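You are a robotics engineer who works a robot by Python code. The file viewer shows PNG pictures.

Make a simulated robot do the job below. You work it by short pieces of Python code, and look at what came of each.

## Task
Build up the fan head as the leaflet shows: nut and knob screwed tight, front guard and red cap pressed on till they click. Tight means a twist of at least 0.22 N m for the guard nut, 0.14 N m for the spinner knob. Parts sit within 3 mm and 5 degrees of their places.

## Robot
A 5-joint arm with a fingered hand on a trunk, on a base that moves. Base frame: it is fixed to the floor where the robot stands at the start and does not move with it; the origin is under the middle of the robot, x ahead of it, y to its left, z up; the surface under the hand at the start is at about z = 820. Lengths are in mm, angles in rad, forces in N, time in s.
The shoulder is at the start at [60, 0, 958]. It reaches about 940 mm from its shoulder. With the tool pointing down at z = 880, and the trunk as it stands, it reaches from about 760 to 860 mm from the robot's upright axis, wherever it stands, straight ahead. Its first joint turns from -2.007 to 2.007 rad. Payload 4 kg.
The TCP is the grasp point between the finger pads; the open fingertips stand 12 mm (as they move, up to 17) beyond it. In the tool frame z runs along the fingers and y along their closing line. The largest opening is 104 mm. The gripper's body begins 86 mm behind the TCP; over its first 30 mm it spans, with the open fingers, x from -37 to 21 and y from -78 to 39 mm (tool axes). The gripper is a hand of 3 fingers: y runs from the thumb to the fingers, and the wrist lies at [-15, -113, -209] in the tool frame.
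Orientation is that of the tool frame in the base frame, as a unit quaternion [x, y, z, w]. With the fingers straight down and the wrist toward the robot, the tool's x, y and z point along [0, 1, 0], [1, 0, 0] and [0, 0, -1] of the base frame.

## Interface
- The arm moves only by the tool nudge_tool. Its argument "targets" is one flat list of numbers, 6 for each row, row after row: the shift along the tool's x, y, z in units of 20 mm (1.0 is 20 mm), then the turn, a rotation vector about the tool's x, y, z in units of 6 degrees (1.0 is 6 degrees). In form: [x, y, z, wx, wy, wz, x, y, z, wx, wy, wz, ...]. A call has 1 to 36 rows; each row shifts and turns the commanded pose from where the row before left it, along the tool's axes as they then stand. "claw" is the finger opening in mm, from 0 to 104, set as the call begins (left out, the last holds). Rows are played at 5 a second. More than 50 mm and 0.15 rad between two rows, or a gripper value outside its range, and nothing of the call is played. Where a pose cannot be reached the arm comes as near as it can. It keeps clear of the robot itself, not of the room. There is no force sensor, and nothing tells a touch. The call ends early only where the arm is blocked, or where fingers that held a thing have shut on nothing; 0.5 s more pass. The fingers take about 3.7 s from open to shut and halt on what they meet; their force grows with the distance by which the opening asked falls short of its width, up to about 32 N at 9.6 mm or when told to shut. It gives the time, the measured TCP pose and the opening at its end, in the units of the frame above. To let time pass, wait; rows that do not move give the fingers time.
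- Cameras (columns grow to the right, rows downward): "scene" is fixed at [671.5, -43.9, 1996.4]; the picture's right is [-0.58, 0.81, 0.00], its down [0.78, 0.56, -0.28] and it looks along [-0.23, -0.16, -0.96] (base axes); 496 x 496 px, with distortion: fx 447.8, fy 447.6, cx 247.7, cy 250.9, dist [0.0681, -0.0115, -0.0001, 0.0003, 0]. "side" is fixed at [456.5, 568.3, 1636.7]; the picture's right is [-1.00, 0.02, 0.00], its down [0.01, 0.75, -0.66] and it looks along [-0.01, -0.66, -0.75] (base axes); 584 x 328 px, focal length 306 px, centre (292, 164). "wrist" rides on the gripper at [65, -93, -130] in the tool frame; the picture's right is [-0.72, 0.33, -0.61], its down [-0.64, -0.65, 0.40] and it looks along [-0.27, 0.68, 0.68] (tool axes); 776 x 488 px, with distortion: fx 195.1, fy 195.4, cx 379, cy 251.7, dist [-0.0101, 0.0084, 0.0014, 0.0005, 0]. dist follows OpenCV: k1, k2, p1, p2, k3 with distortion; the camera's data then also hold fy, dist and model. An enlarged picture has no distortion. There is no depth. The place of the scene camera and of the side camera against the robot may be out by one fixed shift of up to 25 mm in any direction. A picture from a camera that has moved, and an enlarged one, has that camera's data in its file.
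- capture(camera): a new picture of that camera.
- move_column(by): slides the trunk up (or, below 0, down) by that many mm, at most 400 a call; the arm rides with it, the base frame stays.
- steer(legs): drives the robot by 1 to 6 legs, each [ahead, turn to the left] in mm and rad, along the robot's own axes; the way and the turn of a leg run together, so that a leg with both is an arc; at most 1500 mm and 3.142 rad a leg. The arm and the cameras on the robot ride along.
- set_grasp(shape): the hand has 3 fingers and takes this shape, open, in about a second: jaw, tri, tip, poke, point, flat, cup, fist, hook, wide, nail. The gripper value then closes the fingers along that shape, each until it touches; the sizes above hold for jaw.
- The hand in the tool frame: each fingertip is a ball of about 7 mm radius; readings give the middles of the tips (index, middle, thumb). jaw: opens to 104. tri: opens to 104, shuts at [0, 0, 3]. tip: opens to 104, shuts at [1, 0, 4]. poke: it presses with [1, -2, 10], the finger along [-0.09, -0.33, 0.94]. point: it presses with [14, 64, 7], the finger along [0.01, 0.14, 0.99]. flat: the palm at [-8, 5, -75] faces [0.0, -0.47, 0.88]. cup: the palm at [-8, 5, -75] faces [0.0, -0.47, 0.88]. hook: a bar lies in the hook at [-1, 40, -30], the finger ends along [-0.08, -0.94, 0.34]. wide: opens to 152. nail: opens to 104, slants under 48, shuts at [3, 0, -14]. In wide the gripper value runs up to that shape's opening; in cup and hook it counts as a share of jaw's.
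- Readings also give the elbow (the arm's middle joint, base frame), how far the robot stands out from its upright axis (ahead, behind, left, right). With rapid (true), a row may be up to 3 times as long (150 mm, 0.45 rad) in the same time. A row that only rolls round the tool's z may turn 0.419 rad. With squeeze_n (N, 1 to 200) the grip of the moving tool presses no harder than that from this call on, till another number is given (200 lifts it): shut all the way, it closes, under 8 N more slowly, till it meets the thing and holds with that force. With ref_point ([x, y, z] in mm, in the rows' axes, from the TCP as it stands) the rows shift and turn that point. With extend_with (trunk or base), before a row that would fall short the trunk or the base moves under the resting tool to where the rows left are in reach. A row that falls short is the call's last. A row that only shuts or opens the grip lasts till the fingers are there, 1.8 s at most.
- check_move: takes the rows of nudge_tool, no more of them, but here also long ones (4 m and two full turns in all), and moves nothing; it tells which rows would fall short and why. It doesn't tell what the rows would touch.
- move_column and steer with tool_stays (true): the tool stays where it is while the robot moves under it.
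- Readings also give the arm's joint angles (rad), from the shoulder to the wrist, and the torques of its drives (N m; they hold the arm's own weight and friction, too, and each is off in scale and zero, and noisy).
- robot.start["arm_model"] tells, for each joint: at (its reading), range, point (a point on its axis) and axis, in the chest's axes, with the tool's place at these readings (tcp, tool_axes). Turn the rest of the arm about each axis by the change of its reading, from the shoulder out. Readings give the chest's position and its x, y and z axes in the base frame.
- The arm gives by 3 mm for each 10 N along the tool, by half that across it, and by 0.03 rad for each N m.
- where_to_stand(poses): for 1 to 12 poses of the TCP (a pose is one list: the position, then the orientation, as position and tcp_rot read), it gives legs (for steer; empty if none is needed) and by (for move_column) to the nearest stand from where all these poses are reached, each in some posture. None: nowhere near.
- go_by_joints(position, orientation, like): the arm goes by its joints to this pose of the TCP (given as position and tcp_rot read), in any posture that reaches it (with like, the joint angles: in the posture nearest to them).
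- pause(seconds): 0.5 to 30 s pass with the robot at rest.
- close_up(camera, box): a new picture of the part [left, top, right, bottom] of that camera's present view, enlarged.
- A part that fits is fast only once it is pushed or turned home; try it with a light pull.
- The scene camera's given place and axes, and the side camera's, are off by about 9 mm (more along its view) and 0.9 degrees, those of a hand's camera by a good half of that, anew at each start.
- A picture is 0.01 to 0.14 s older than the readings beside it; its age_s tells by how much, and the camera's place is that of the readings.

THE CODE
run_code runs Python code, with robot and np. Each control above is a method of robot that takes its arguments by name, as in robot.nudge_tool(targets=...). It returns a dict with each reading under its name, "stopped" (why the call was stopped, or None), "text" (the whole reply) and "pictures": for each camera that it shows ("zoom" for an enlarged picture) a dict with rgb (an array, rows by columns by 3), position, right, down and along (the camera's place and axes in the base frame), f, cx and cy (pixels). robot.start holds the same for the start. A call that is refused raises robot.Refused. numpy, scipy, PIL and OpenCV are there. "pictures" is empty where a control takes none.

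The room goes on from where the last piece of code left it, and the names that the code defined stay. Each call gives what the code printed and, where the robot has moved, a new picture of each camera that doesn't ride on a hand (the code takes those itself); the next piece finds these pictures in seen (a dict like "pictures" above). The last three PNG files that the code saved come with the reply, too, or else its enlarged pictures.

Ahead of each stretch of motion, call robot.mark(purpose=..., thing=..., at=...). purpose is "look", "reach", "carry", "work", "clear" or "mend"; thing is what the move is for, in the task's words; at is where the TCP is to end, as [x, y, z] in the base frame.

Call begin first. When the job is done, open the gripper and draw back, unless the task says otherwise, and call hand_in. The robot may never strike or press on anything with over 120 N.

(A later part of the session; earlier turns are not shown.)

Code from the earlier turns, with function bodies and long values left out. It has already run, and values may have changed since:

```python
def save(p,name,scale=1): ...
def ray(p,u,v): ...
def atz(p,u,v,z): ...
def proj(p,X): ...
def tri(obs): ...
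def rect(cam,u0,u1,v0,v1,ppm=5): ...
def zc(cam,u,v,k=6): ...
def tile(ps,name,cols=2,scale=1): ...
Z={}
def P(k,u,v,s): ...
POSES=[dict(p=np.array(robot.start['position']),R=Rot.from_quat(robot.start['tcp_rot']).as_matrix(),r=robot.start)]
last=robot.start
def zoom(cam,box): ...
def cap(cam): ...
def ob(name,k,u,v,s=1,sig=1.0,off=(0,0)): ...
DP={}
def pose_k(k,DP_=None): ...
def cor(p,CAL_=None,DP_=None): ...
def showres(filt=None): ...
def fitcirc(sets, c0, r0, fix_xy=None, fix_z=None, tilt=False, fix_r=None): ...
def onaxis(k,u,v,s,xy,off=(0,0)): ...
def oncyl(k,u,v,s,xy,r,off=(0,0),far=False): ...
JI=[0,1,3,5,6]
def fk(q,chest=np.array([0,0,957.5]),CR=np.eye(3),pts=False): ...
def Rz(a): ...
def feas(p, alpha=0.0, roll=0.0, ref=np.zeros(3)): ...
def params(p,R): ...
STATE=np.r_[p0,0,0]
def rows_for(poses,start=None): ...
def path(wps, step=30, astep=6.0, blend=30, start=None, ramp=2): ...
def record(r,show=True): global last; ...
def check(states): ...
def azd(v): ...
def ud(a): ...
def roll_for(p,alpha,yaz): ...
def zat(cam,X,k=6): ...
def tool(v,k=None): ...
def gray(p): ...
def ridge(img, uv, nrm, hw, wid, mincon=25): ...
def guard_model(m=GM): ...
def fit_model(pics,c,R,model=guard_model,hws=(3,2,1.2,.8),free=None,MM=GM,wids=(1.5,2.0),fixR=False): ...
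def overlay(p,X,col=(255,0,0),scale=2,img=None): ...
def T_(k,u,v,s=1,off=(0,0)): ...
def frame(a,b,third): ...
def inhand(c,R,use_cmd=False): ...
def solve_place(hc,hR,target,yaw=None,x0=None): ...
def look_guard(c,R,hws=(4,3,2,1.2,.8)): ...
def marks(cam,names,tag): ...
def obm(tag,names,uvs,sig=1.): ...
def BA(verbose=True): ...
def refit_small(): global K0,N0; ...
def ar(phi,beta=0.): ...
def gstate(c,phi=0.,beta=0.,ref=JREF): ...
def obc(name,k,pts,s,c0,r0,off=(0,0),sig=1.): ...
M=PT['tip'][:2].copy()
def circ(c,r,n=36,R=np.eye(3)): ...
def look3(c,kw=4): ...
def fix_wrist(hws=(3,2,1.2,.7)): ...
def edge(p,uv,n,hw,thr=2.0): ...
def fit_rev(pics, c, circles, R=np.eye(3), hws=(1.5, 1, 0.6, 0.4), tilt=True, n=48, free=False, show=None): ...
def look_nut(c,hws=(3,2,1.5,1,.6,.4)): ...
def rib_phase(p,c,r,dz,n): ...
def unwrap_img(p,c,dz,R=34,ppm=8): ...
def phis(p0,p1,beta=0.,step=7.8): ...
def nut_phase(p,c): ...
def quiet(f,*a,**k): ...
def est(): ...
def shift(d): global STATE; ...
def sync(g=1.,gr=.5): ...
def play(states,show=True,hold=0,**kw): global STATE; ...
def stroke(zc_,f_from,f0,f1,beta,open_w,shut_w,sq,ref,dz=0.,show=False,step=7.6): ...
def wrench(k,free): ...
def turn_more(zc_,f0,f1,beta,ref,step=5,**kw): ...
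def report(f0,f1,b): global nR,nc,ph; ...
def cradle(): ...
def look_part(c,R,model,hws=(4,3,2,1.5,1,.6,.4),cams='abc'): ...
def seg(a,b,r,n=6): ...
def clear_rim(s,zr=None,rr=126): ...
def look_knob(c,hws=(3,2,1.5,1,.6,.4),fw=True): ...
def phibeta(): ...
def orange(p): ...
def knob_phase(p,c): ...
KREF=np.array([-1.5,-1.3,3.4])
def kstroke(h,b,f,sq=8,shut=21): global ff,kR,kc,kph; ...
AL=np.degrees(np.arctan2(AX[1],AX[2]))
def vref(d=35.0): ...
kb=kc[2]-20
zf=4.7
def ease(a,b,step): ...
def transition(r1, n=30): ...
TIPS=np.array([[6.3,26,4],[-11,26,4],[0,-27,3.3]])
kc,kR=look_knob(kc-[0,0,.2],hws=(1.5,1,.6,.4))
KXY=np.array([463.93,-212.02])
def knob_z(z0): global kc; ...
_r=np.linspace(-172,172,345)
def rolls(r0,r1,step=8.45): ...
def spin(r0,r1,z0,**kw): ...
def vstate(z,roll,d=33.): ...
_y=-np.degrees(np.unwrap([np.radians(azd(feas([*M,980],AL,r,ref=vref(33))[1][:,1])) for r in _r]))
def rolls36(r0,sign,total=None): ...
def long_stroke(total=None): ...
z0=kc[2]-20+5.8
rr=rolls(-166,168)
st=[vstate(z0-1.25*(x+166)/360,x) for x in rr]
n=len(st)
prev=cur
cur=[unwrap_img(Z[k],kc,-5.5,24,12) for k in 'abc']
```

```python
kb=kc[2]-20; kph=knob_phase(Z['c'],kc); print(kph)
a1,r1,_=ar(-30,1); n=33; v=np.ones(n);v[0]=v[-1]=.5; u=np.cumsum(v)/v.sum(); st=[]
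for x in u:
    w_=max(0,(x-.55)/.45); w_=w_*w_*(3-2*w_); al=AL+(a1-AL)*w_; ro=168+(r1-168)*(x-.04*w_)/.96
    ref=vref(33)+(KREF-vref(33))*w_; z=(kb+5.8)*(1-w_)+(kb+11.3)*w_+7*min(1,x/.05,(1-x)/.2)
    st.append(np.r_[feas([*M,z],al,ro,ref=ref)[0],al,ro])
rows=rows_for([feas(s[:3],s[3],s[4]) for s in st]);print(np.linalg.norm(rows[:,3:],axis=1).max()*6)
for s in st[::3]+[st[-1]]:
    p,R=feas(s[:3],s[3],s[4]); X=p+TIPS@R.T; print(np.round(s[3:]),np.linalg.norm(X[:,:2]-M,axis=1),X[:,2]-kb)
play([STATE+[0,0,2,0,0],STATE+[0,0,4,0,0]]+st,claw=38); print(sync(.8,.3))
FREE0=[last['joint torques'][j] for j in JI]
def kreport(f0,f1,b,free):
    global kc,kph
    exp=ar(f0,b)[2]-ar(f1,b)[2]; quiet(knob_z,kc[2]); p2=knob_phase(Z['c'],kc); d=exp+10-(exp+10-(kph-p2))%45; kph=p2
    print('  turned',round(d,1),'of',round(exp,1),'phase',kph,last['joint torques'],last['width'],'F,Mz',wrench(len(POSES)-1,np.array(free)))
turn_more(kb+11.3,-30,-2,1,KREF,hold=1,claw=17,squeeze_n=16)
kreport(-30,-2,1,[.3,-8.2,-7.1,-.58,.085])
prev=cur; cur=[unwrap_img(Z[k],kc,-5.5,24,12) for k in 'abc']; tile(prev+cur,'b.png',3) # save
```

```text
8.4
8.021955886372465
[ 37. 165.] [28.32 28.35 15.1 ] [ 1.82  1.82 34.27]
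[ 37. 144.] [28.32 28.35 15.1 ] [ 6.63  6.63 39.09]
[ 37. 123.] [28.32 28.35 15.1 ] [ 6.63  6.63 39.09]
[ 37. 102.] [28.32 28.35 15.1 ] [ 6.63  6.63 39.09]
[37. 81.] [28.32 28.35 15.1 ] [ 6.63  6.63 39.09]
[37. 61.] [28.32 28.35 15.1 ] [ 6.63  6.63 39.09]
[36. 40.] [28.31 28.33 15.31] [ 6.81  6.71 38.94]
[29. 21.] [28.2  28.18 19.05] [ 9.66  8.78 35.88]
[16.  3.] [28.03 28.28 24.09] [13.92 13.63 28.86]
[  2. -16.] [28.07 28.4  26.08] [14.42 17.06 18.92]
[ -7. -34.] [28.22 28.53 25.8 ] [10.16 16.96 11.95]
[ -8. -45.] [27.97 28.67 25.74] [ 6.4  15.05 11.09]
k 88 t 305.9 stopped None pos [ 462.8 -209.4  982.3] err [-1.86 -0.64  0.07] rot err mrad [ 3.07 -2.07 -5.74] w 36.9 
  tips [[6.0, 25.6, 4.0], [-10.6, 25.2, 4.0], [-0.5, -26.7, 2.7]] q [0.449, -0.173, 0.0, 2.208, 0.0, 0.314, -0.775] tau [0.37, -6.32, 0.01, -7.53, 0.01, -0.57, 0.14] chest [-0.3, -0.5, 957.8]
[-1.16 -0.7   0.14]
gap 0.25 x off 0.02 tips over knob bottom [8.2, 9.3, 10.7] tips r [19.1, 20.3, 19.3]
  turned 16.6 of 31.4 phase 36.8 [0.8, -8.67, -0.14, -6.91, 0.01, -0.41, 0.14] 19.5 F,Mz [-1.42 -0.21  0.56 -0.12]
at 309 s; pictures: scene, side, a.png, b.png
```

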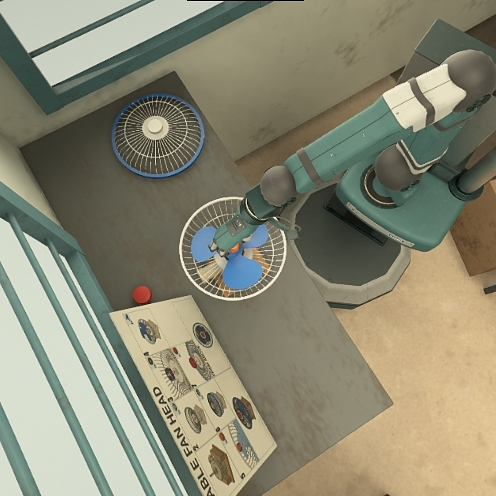

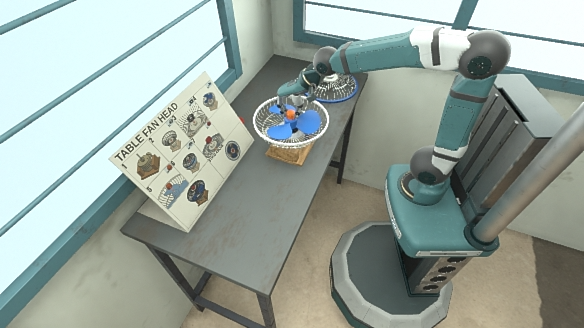

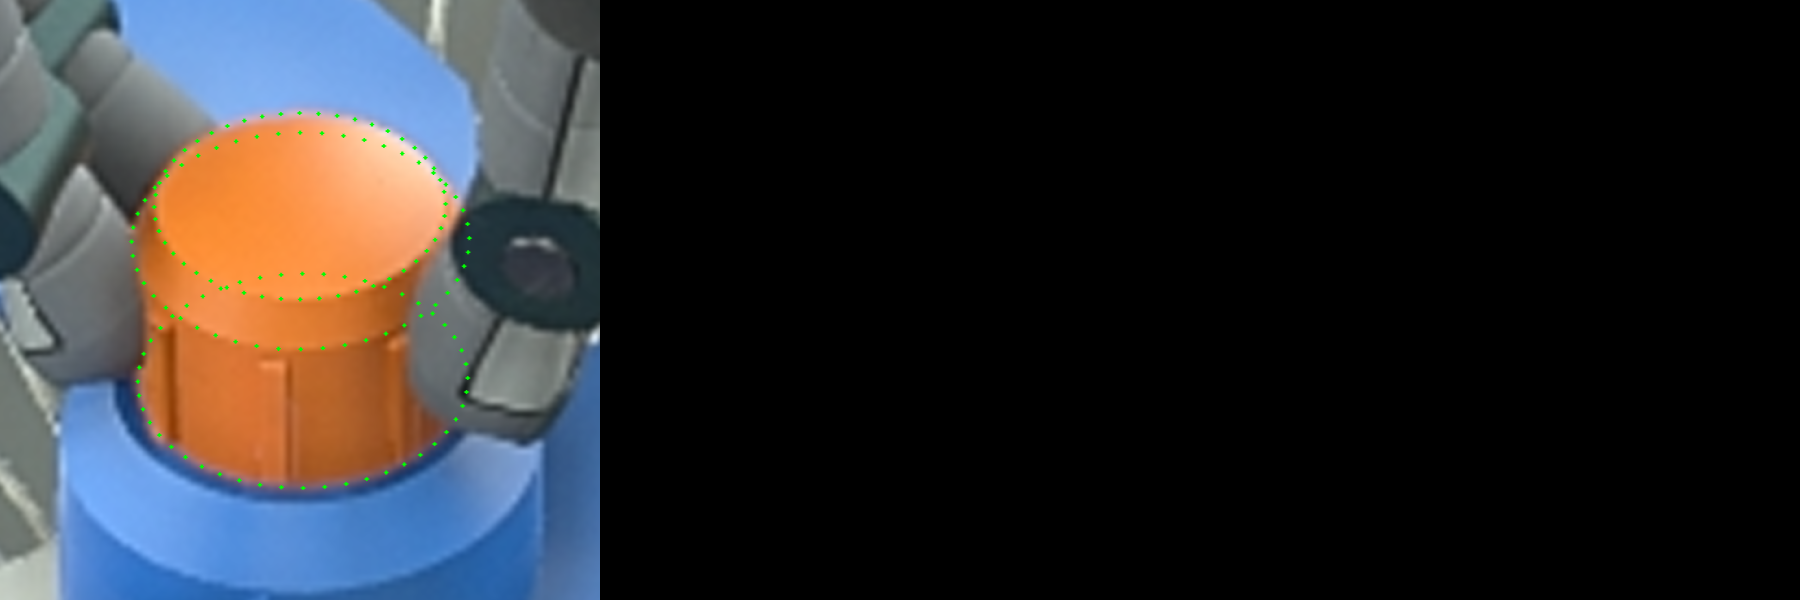

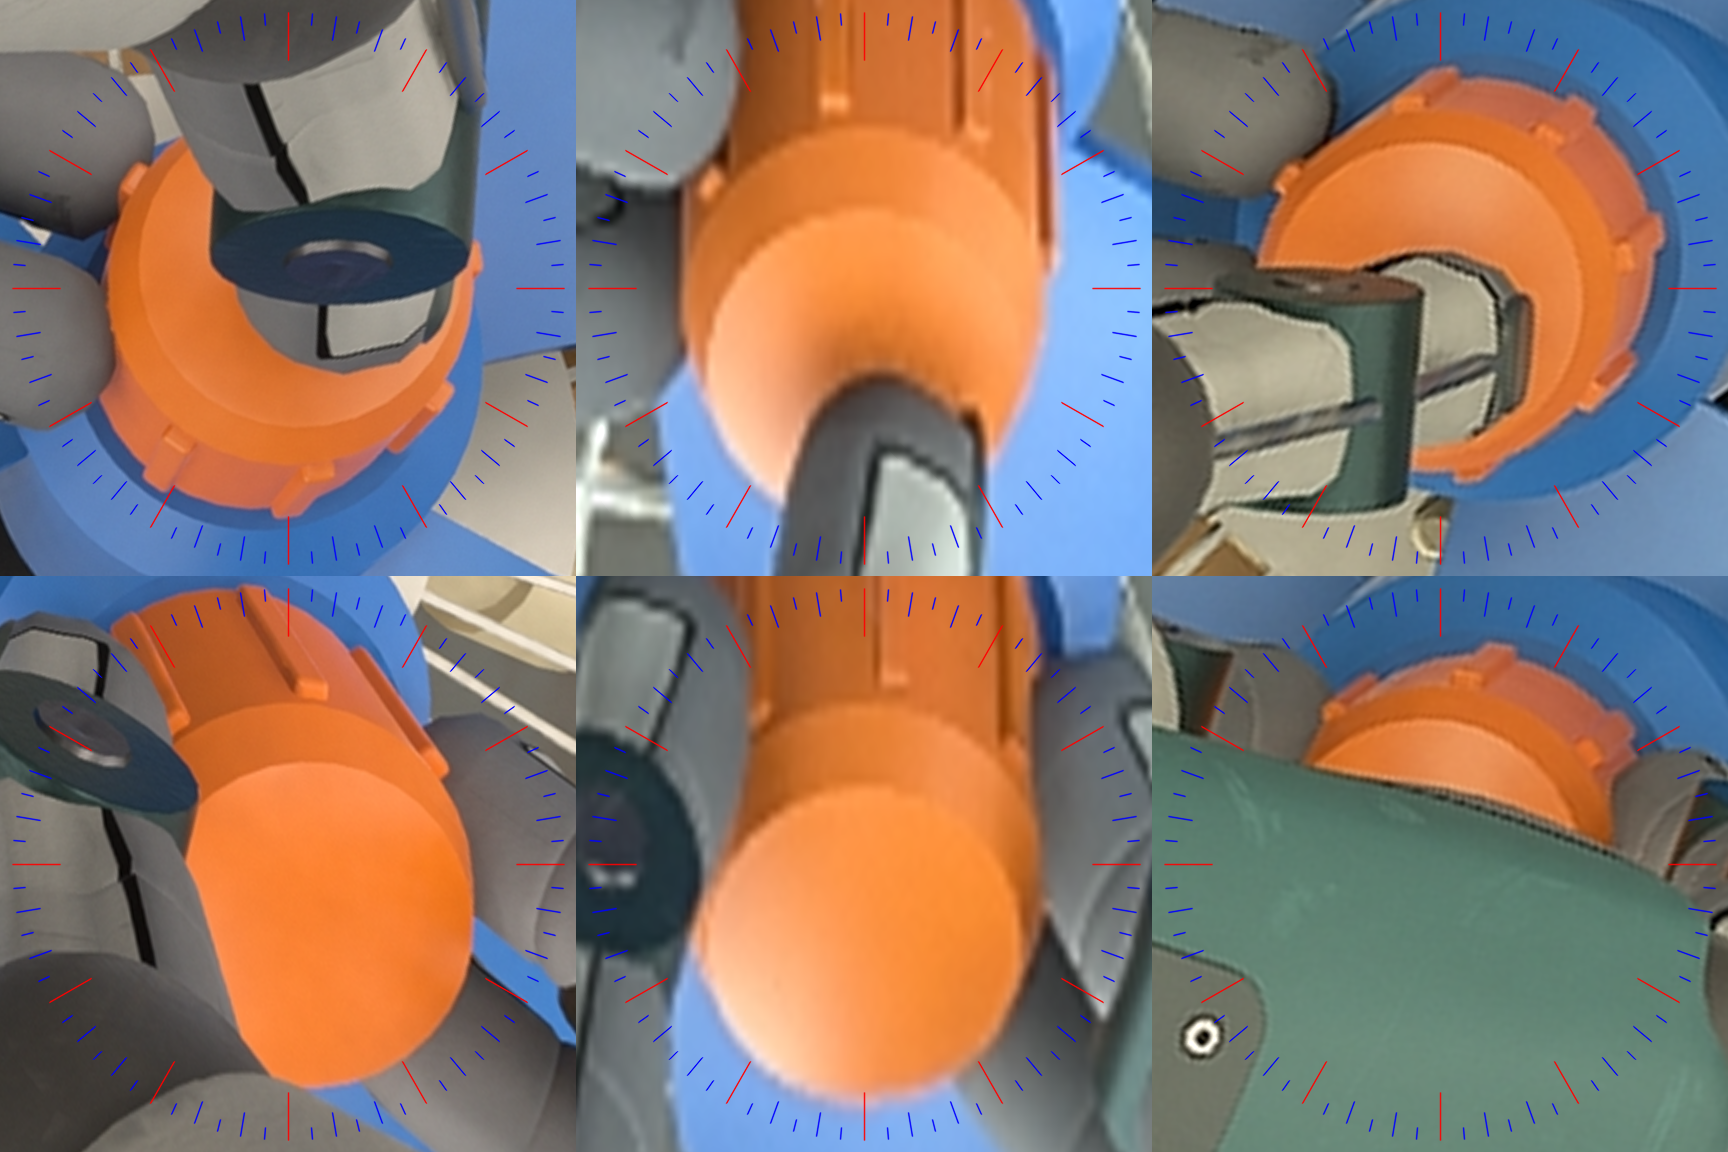

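```python
turn_more(kb+11.6,-2,14,1,KREF)
kreport(-2,14,1,[.3,-8.0,-7.1,-.58,.085])
prev=cur; cur=[unwrap_img(Z[k],kc,-5.5,24,12) for k in 'abc']; tile(prev+cur,'b.png',3) # save
```

```text
gap 0.22 x off 0.17 tips over knob bottom [10.4, 6.1, 10.3] tips r [19.4, 21.4, 18.6]
  turned 10.4 of 20.9 phase 26.4 [2.17, -9.1, 0.0, -7.18, -0.01, -0.32, 0.2] 20.0 F,Mz [-4.02 -1.77  2.05 -0.3 ]
at 311 s; pictures: scene, side, a.png, b.png
```

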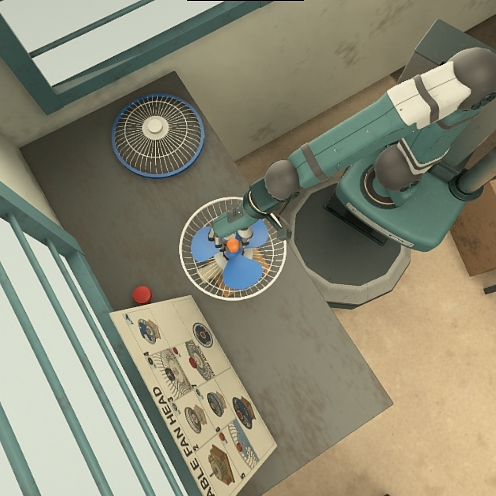

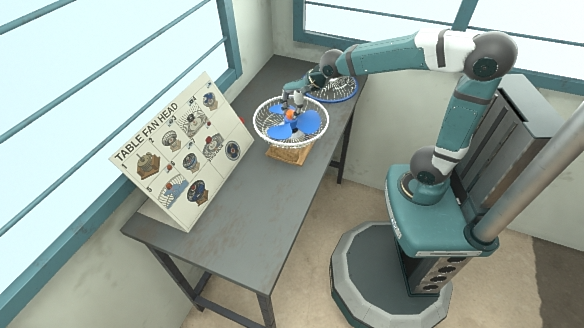

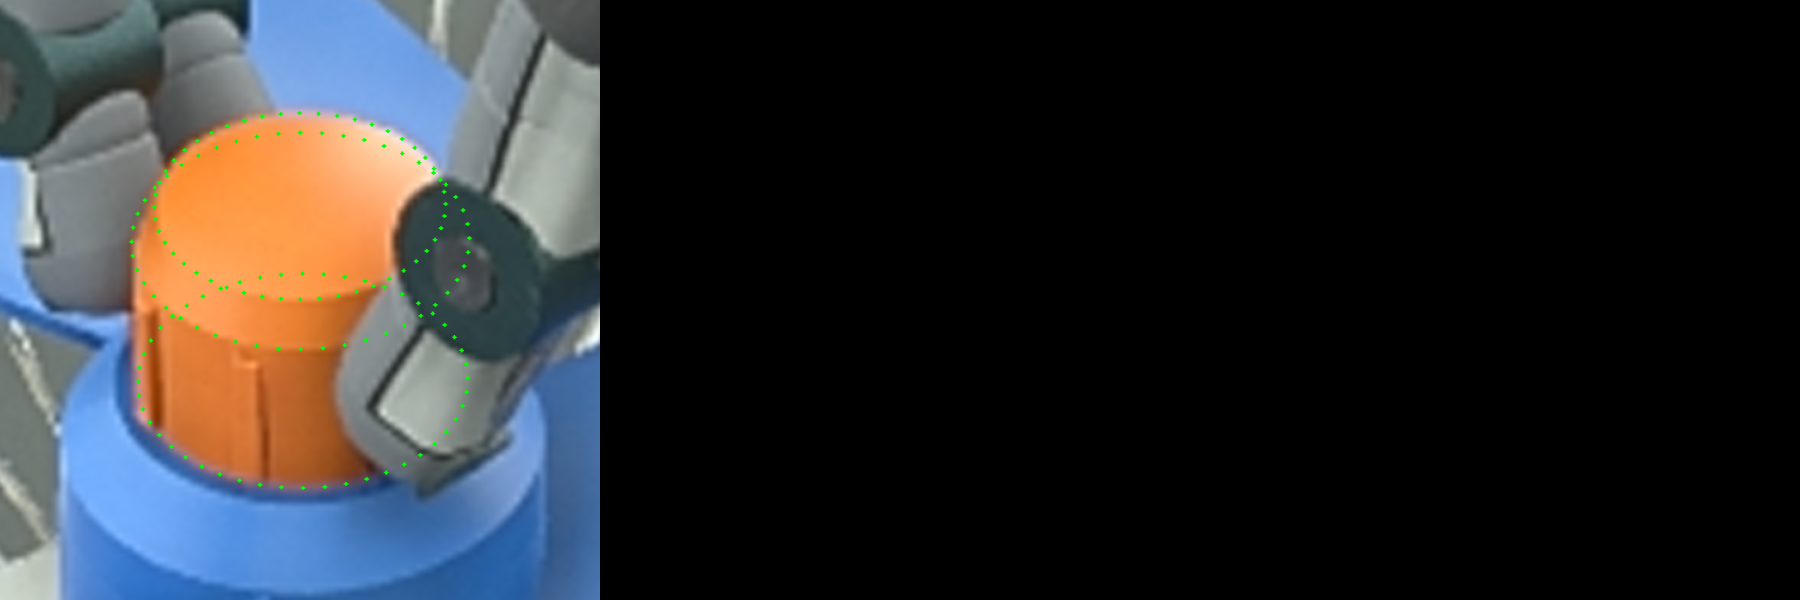

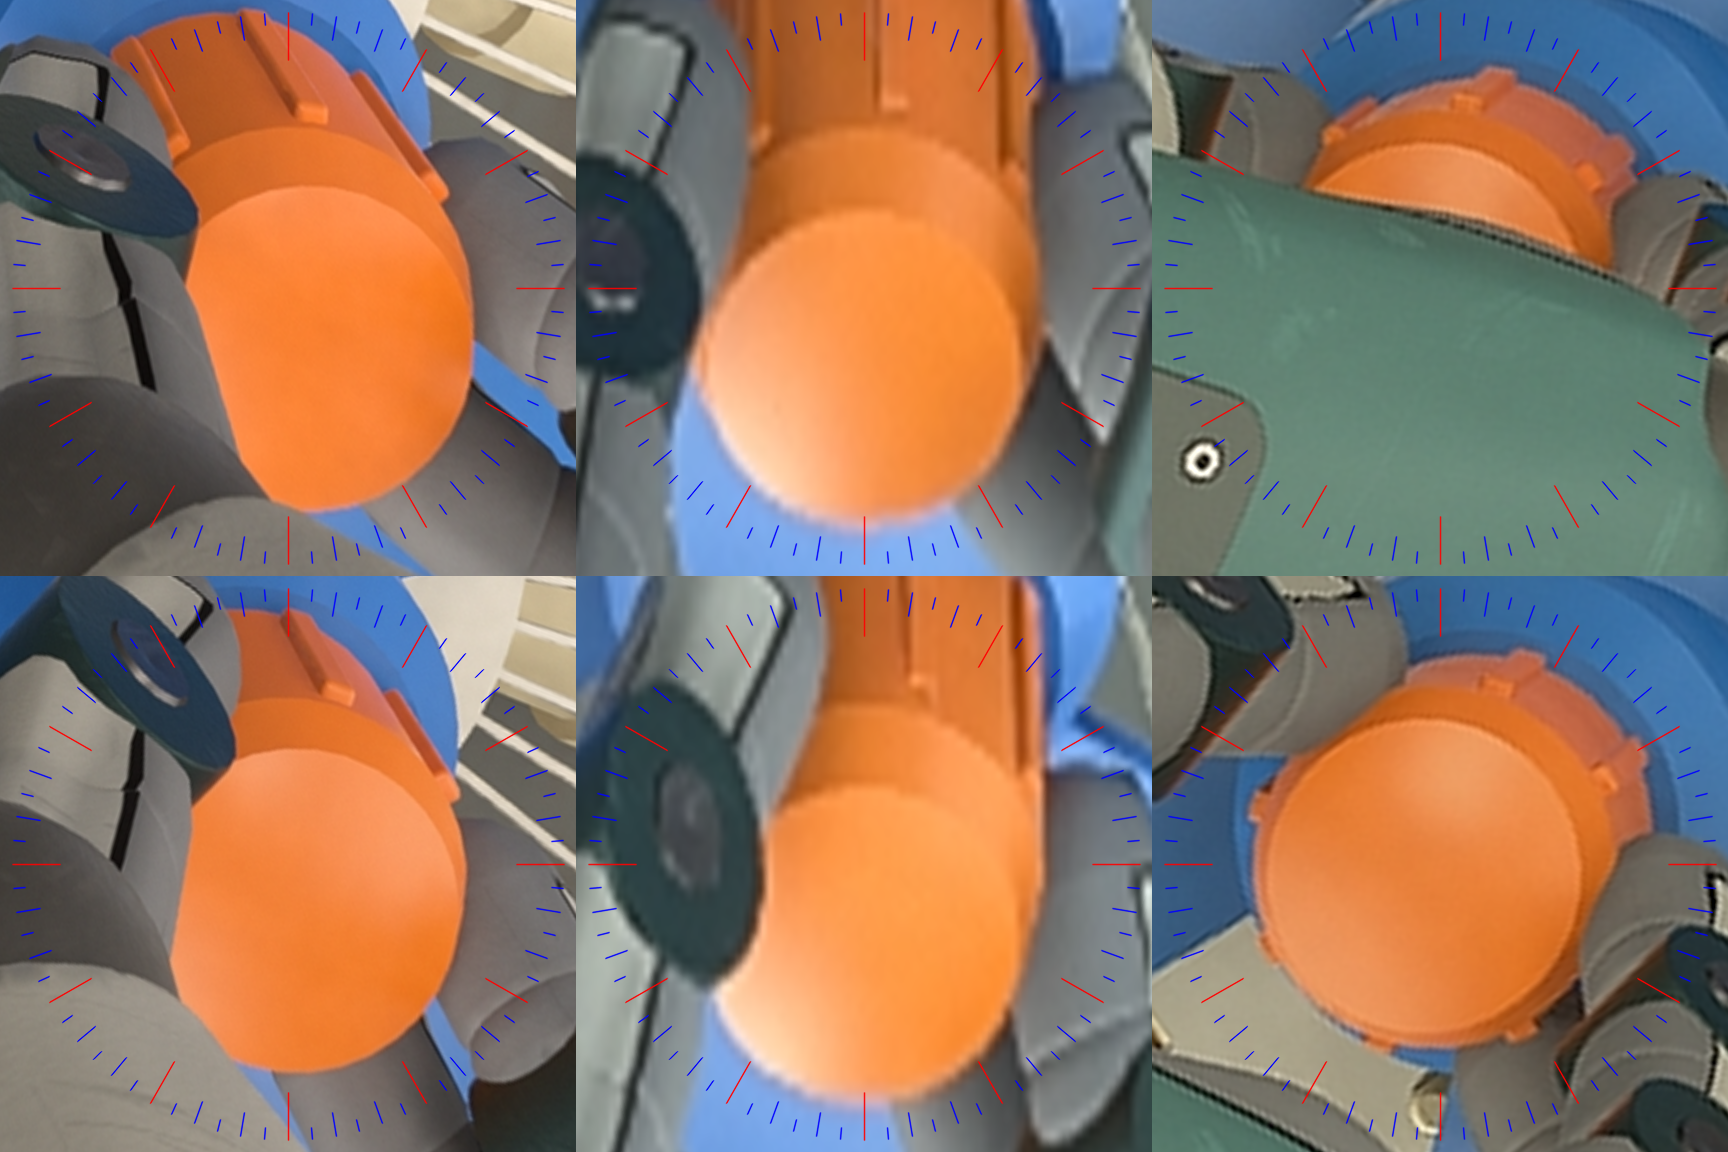

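```python
turn_more(kb+12.3,14,22,1,KREF)
kreport(14,22,1,[.3,-7.5,-7.1,-.58,.085])
prev=cur; cur=[unwrap_img(Z[k],kc,-5.5,24,12) for k in 'abc']; tile(prev+cur,'b.png',3) # save
for k in (67,69,71): print(k,wrench(k,np.array([.3,-6.3,-7.2,-.62,.07])))
for k in range(88,len(POSES)):
    P_=POSES[k]; print(k,P_['r']['joint angles'][6]-np.radians(params(*P_['cmd'])[4]),P_['r']['fingertips'])
```

```text
gap 0.23 x off -0.02 tips over knob bottom [11.2, 4.2, 11.4] tips r [17.8, 20.8, 19.6]
  turned 1.6 of 8.8 phase 24.8 [5.39, -8.23, 0.21, -6.43, 0.0, 0.02, 0.0] 20.4 F,Mz [-9.11 -7.02  1.36 -0.31]
67 [-4.29 -1.44 -1.34 -0.04]
69 [-2.1  -1.96 -0.53  0.02]
71 [-4.97 -3.21  1.19 -0.13]
88 0.0031864345714800457 [[6.0, 25.6, 4.0], [-10.6, 25.2, 4.0], [-0.5, -26.7, 2.7]]
89 0.001310968655602547 [[7.3, 15.9, 5.1], [-11.0, 17.6, 4.5], [-1.1, -20.0, 3.4]]
90 -0.00039753202345199634 [[6.4, 15.9, 3.6], [-10.9, 19.7, 3.6], [-0.4, -19.0, 2.6]]
91 -0.004007229101045673 [[6.8, 14.6, 4.3], [-12.6, 18.0, 4.0], [2.6, -19.8, 3.0]]
at 312 s; pictures: scene, side, a.png, b.png
```

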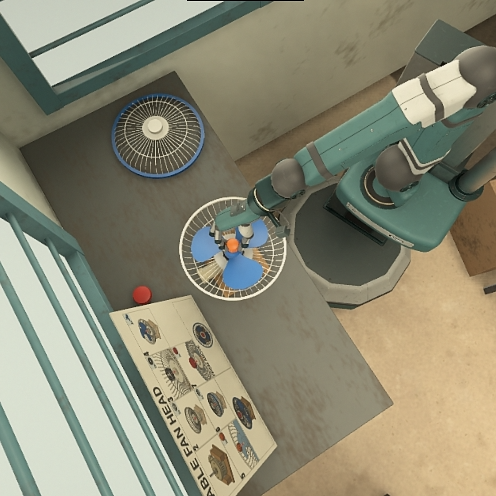

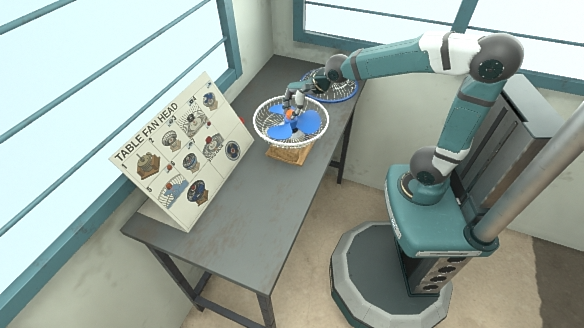

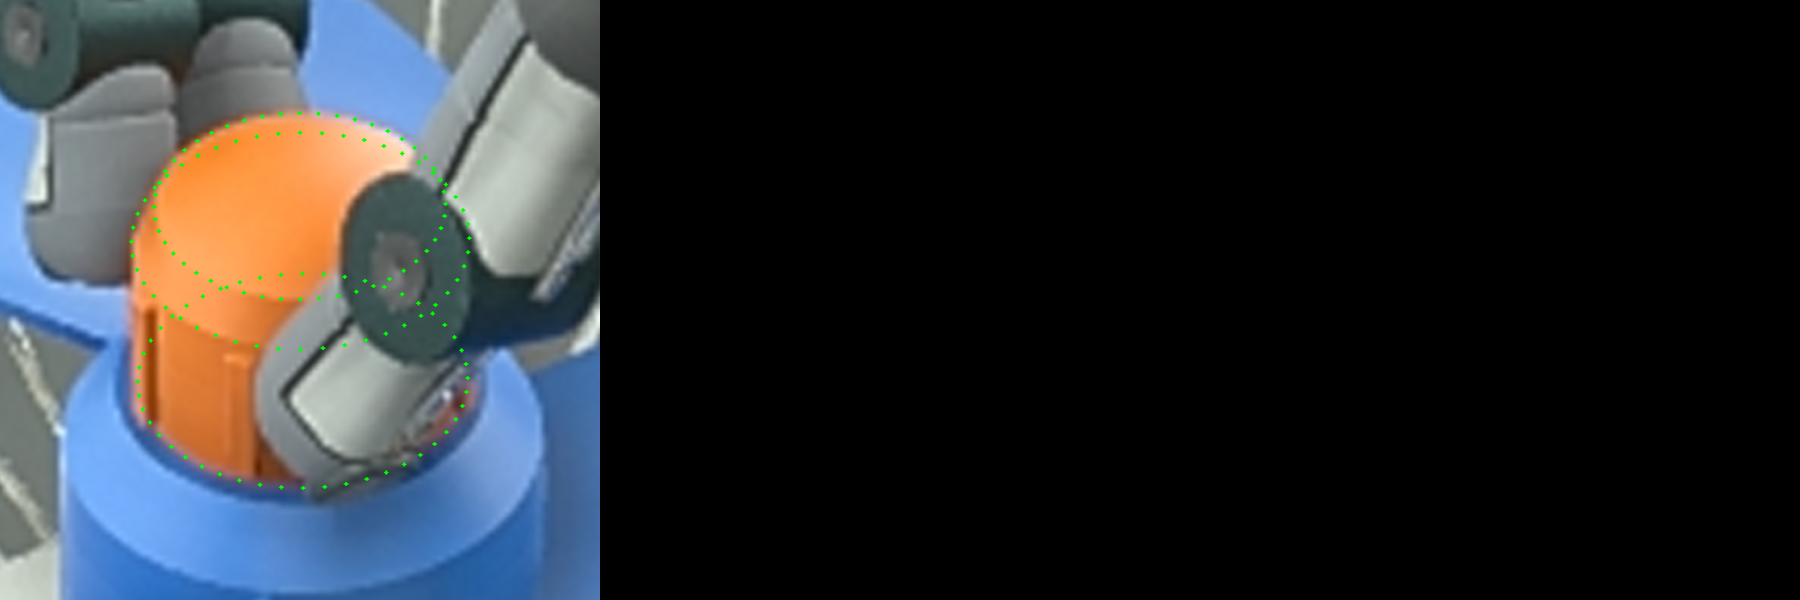

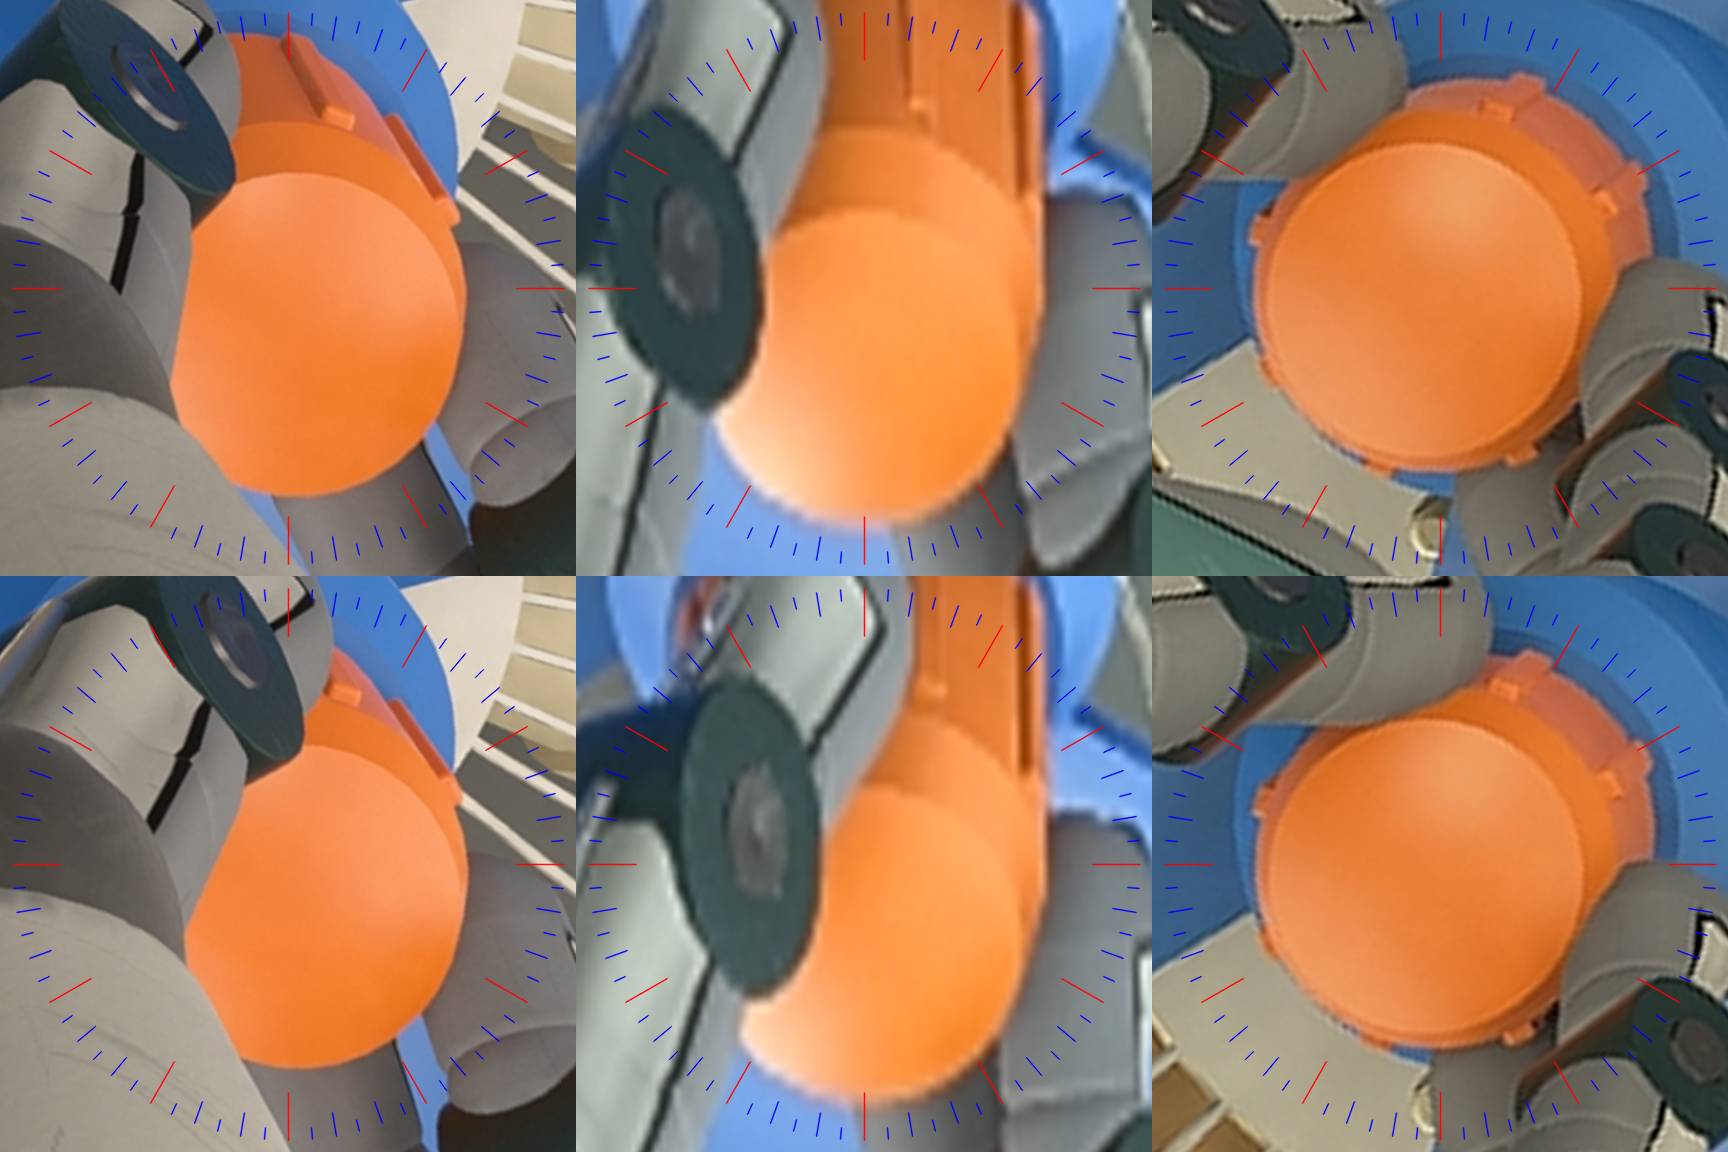

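```python
c=np.r_[KXY,kb+11.8]
st=np.array([gstate(c,f,0,KREF) for f in phis(22,-12,0,7)]); st+=np.linspace(1,0,len(st)+1)[1:,None]*(STATE-gstate(c,22,0,KREF))
play(st,hold=1,claw=38); quiet(knob_z,kc[2]); print('phase released',knob_phase(Z['c'],kc)); DP.pop(len(POSES)-1); print(sync(.8,.3))
prev=[unwrap_img(Z[k],kc,-5.5,24,12) for k in 'abc']
play([],hold=2,claw=12.5,squeeze_n=26)
print('gripped',wrench(len(POSES)-1,np.array([.3,-7.8,-7.2,-.58,.085])))
turn_more(kb+11.8,-12,-2,0,KREF)
kreport(-12,-2,0,[.3,-8.2,-7.1,-.58,.085])
cur=[unwrap_img(Z[k],kc,-5.5,24,12) for k in 'abc']; tile(prev+cur,'b.png',3) # save
```

```text
k 92 t 315.3 stopped None pos [ 465.8 -210.2  984. ] err [ 0.14 -0.03  0.42] rot err mrad [ 4.07 -0.7  -5.02] w 37.8 
  tips [[6.6, 26.2, 4.1], [-10.7, 26.2, 3.8], [-0.7, -28.1, 3.1]] q [0.483, -0.108, 0.0, 2.091, 0.0, 0.487, -0.335] tau [0.88, -7.66, 0.2, -6.86, 0.0, -0.6, 0.06] chest [1.2, 0.7, 958.1]
gap 0.15 x off -0.02 tips over knob bottom [9.2, 13.0, 11.5] tips r [27.3, 28.4, 27.8]
phase released 14.5
[0.15 0.13 0.21]
k 93 t 316.6 stopped None pos [ 464.7 -209.2  982.6] err [-1.12  0.84 -1.18] rot err mrad [ 3.2   2.05 -4.14] w 22.1 
  tips [[5.9, 16.8, 3.2], [-11.2, 18.1, 4.4], [0.1, -19.7, 3.0]] q [0.483, -0.108, 0.0, 2.094, 0.0, 0.487, -0.335] tau [0.36, -8.41, 0.14, -8.84, 0.03, -1.26, 0.11] chest [1.0, 0.7, 958.1]
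gripped [ 1.98 -1.1   1.84 -0.03]
gap 0.22 x off 0.03 tips over knob bottom [9.4, 9.2, 10.7] tips r [17.8, 19.1, 19.7]
  turned -1.7 of 12.8 phase 26.5 [2.03, -8.96, -0.12, -8.89, 0.03, -1.36, 0.21] 20.8 F,Mz [ 0.79 -4.04  2.   -0.26]
at 318 s; pictures: scene, side, a.png, b.png
```

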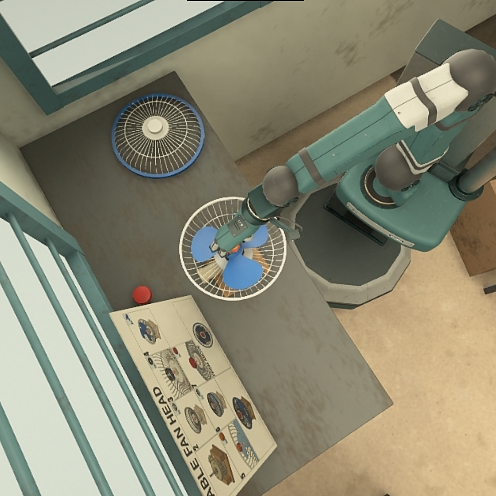

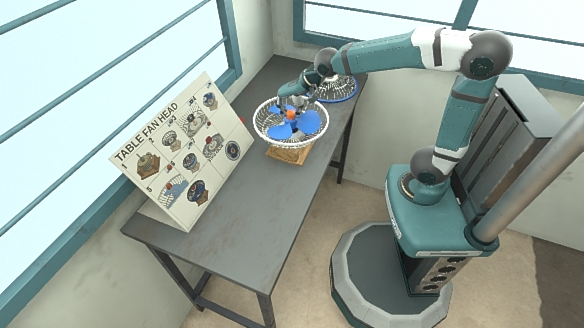

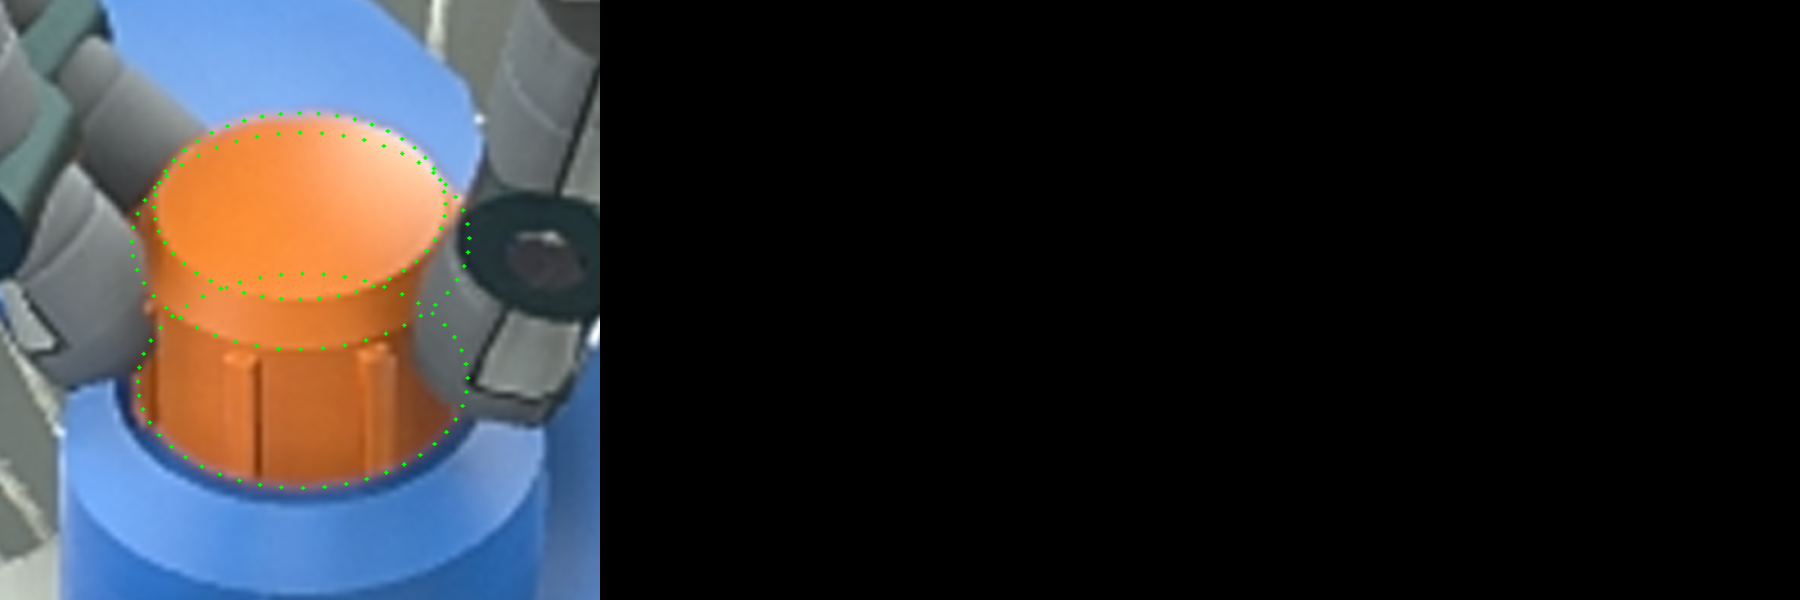

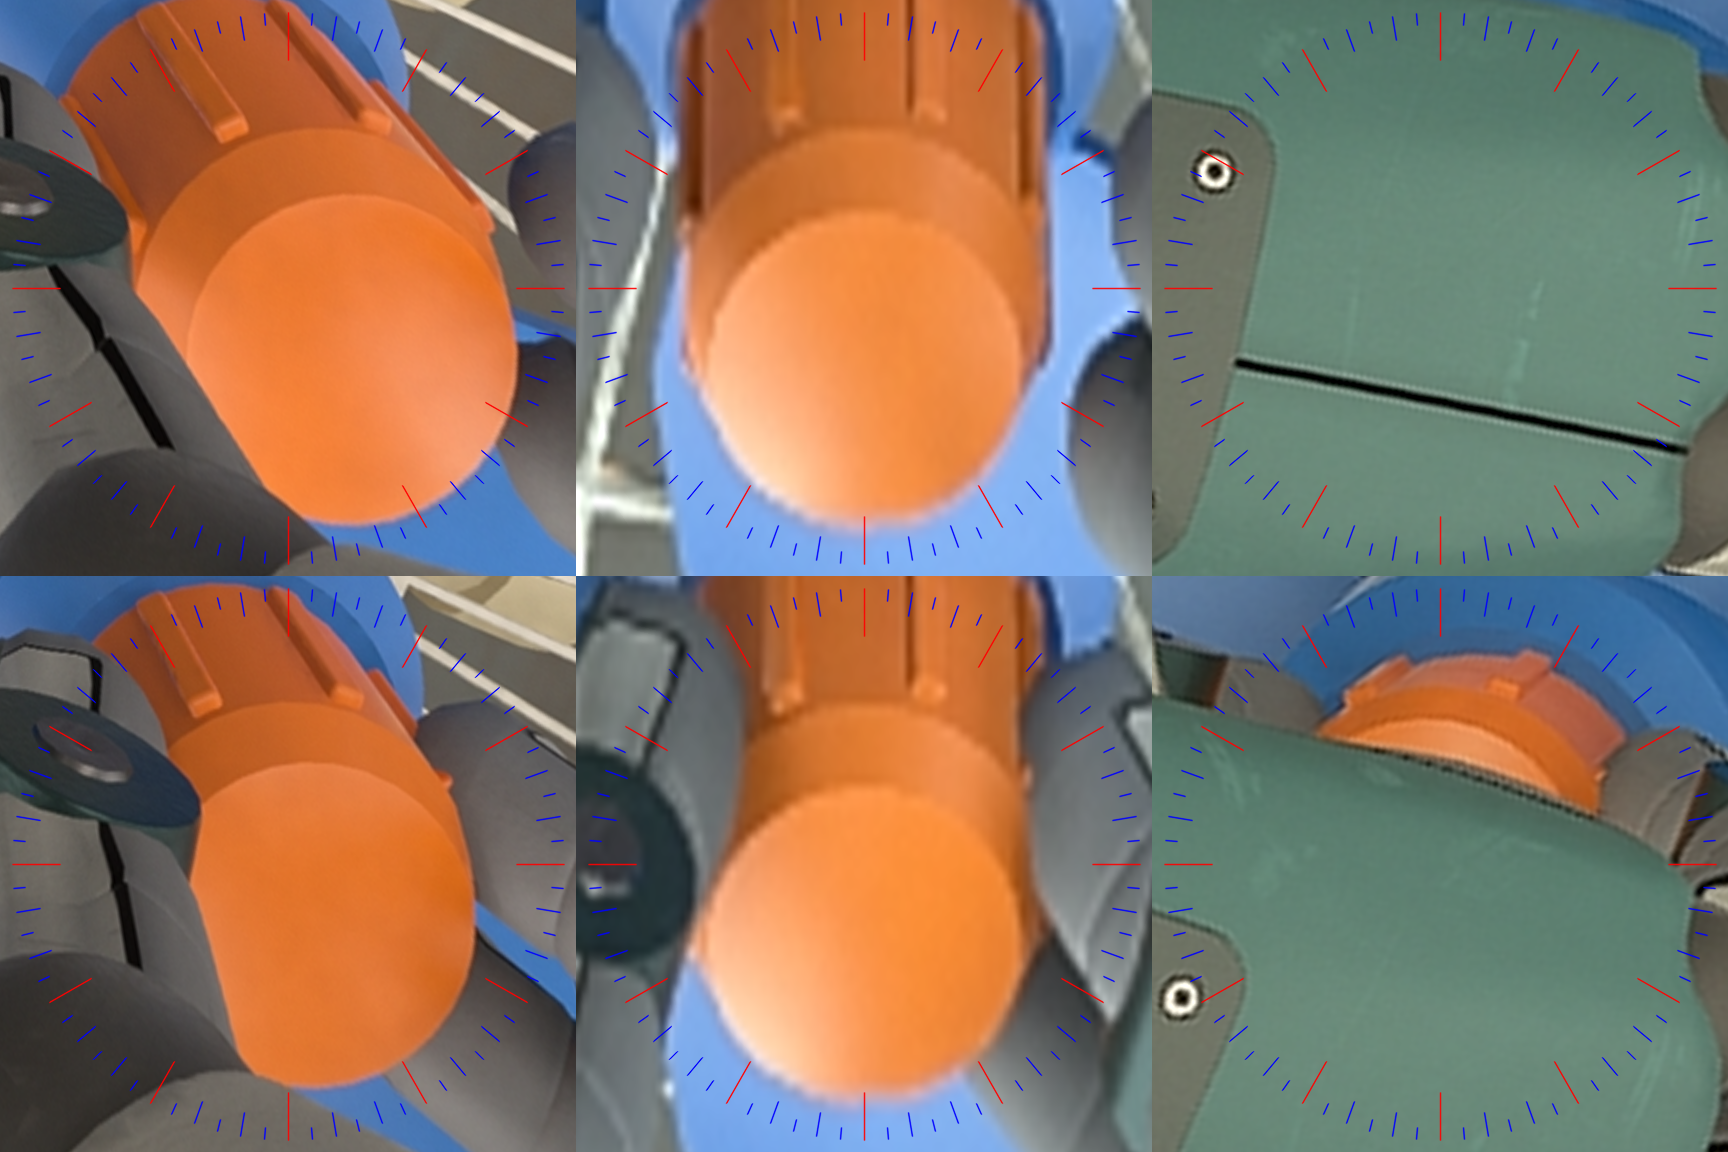

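```python
kph=24.8
turn_more(kb+11.8,-2,8,0,KREF)
kreport(-2,8,0,[.3,-8.2,-7.1,-.58,.085])
prev=cur; cur=[unwrap_img(Z[k],kc,-5.5,24,12) for k in 'abc']; tile(prev+cur,'b.png',3) # save
```

```text
gap 0.22 x off 0.13 tips over knob bottom [12.4, 8.9, 11.4] tips r [16.7, 18.5, 20.0]
  turned 5.2 of 13.1 phase 19.6 [3.51, -8.68, 0.13, -8.26, 0.02, -0.83, 0.28] 19.8 F,Mz [-2.82 -5.31  1.99 -0.46]
at 319 s; pictures: scene, side, a.png, b.png
```

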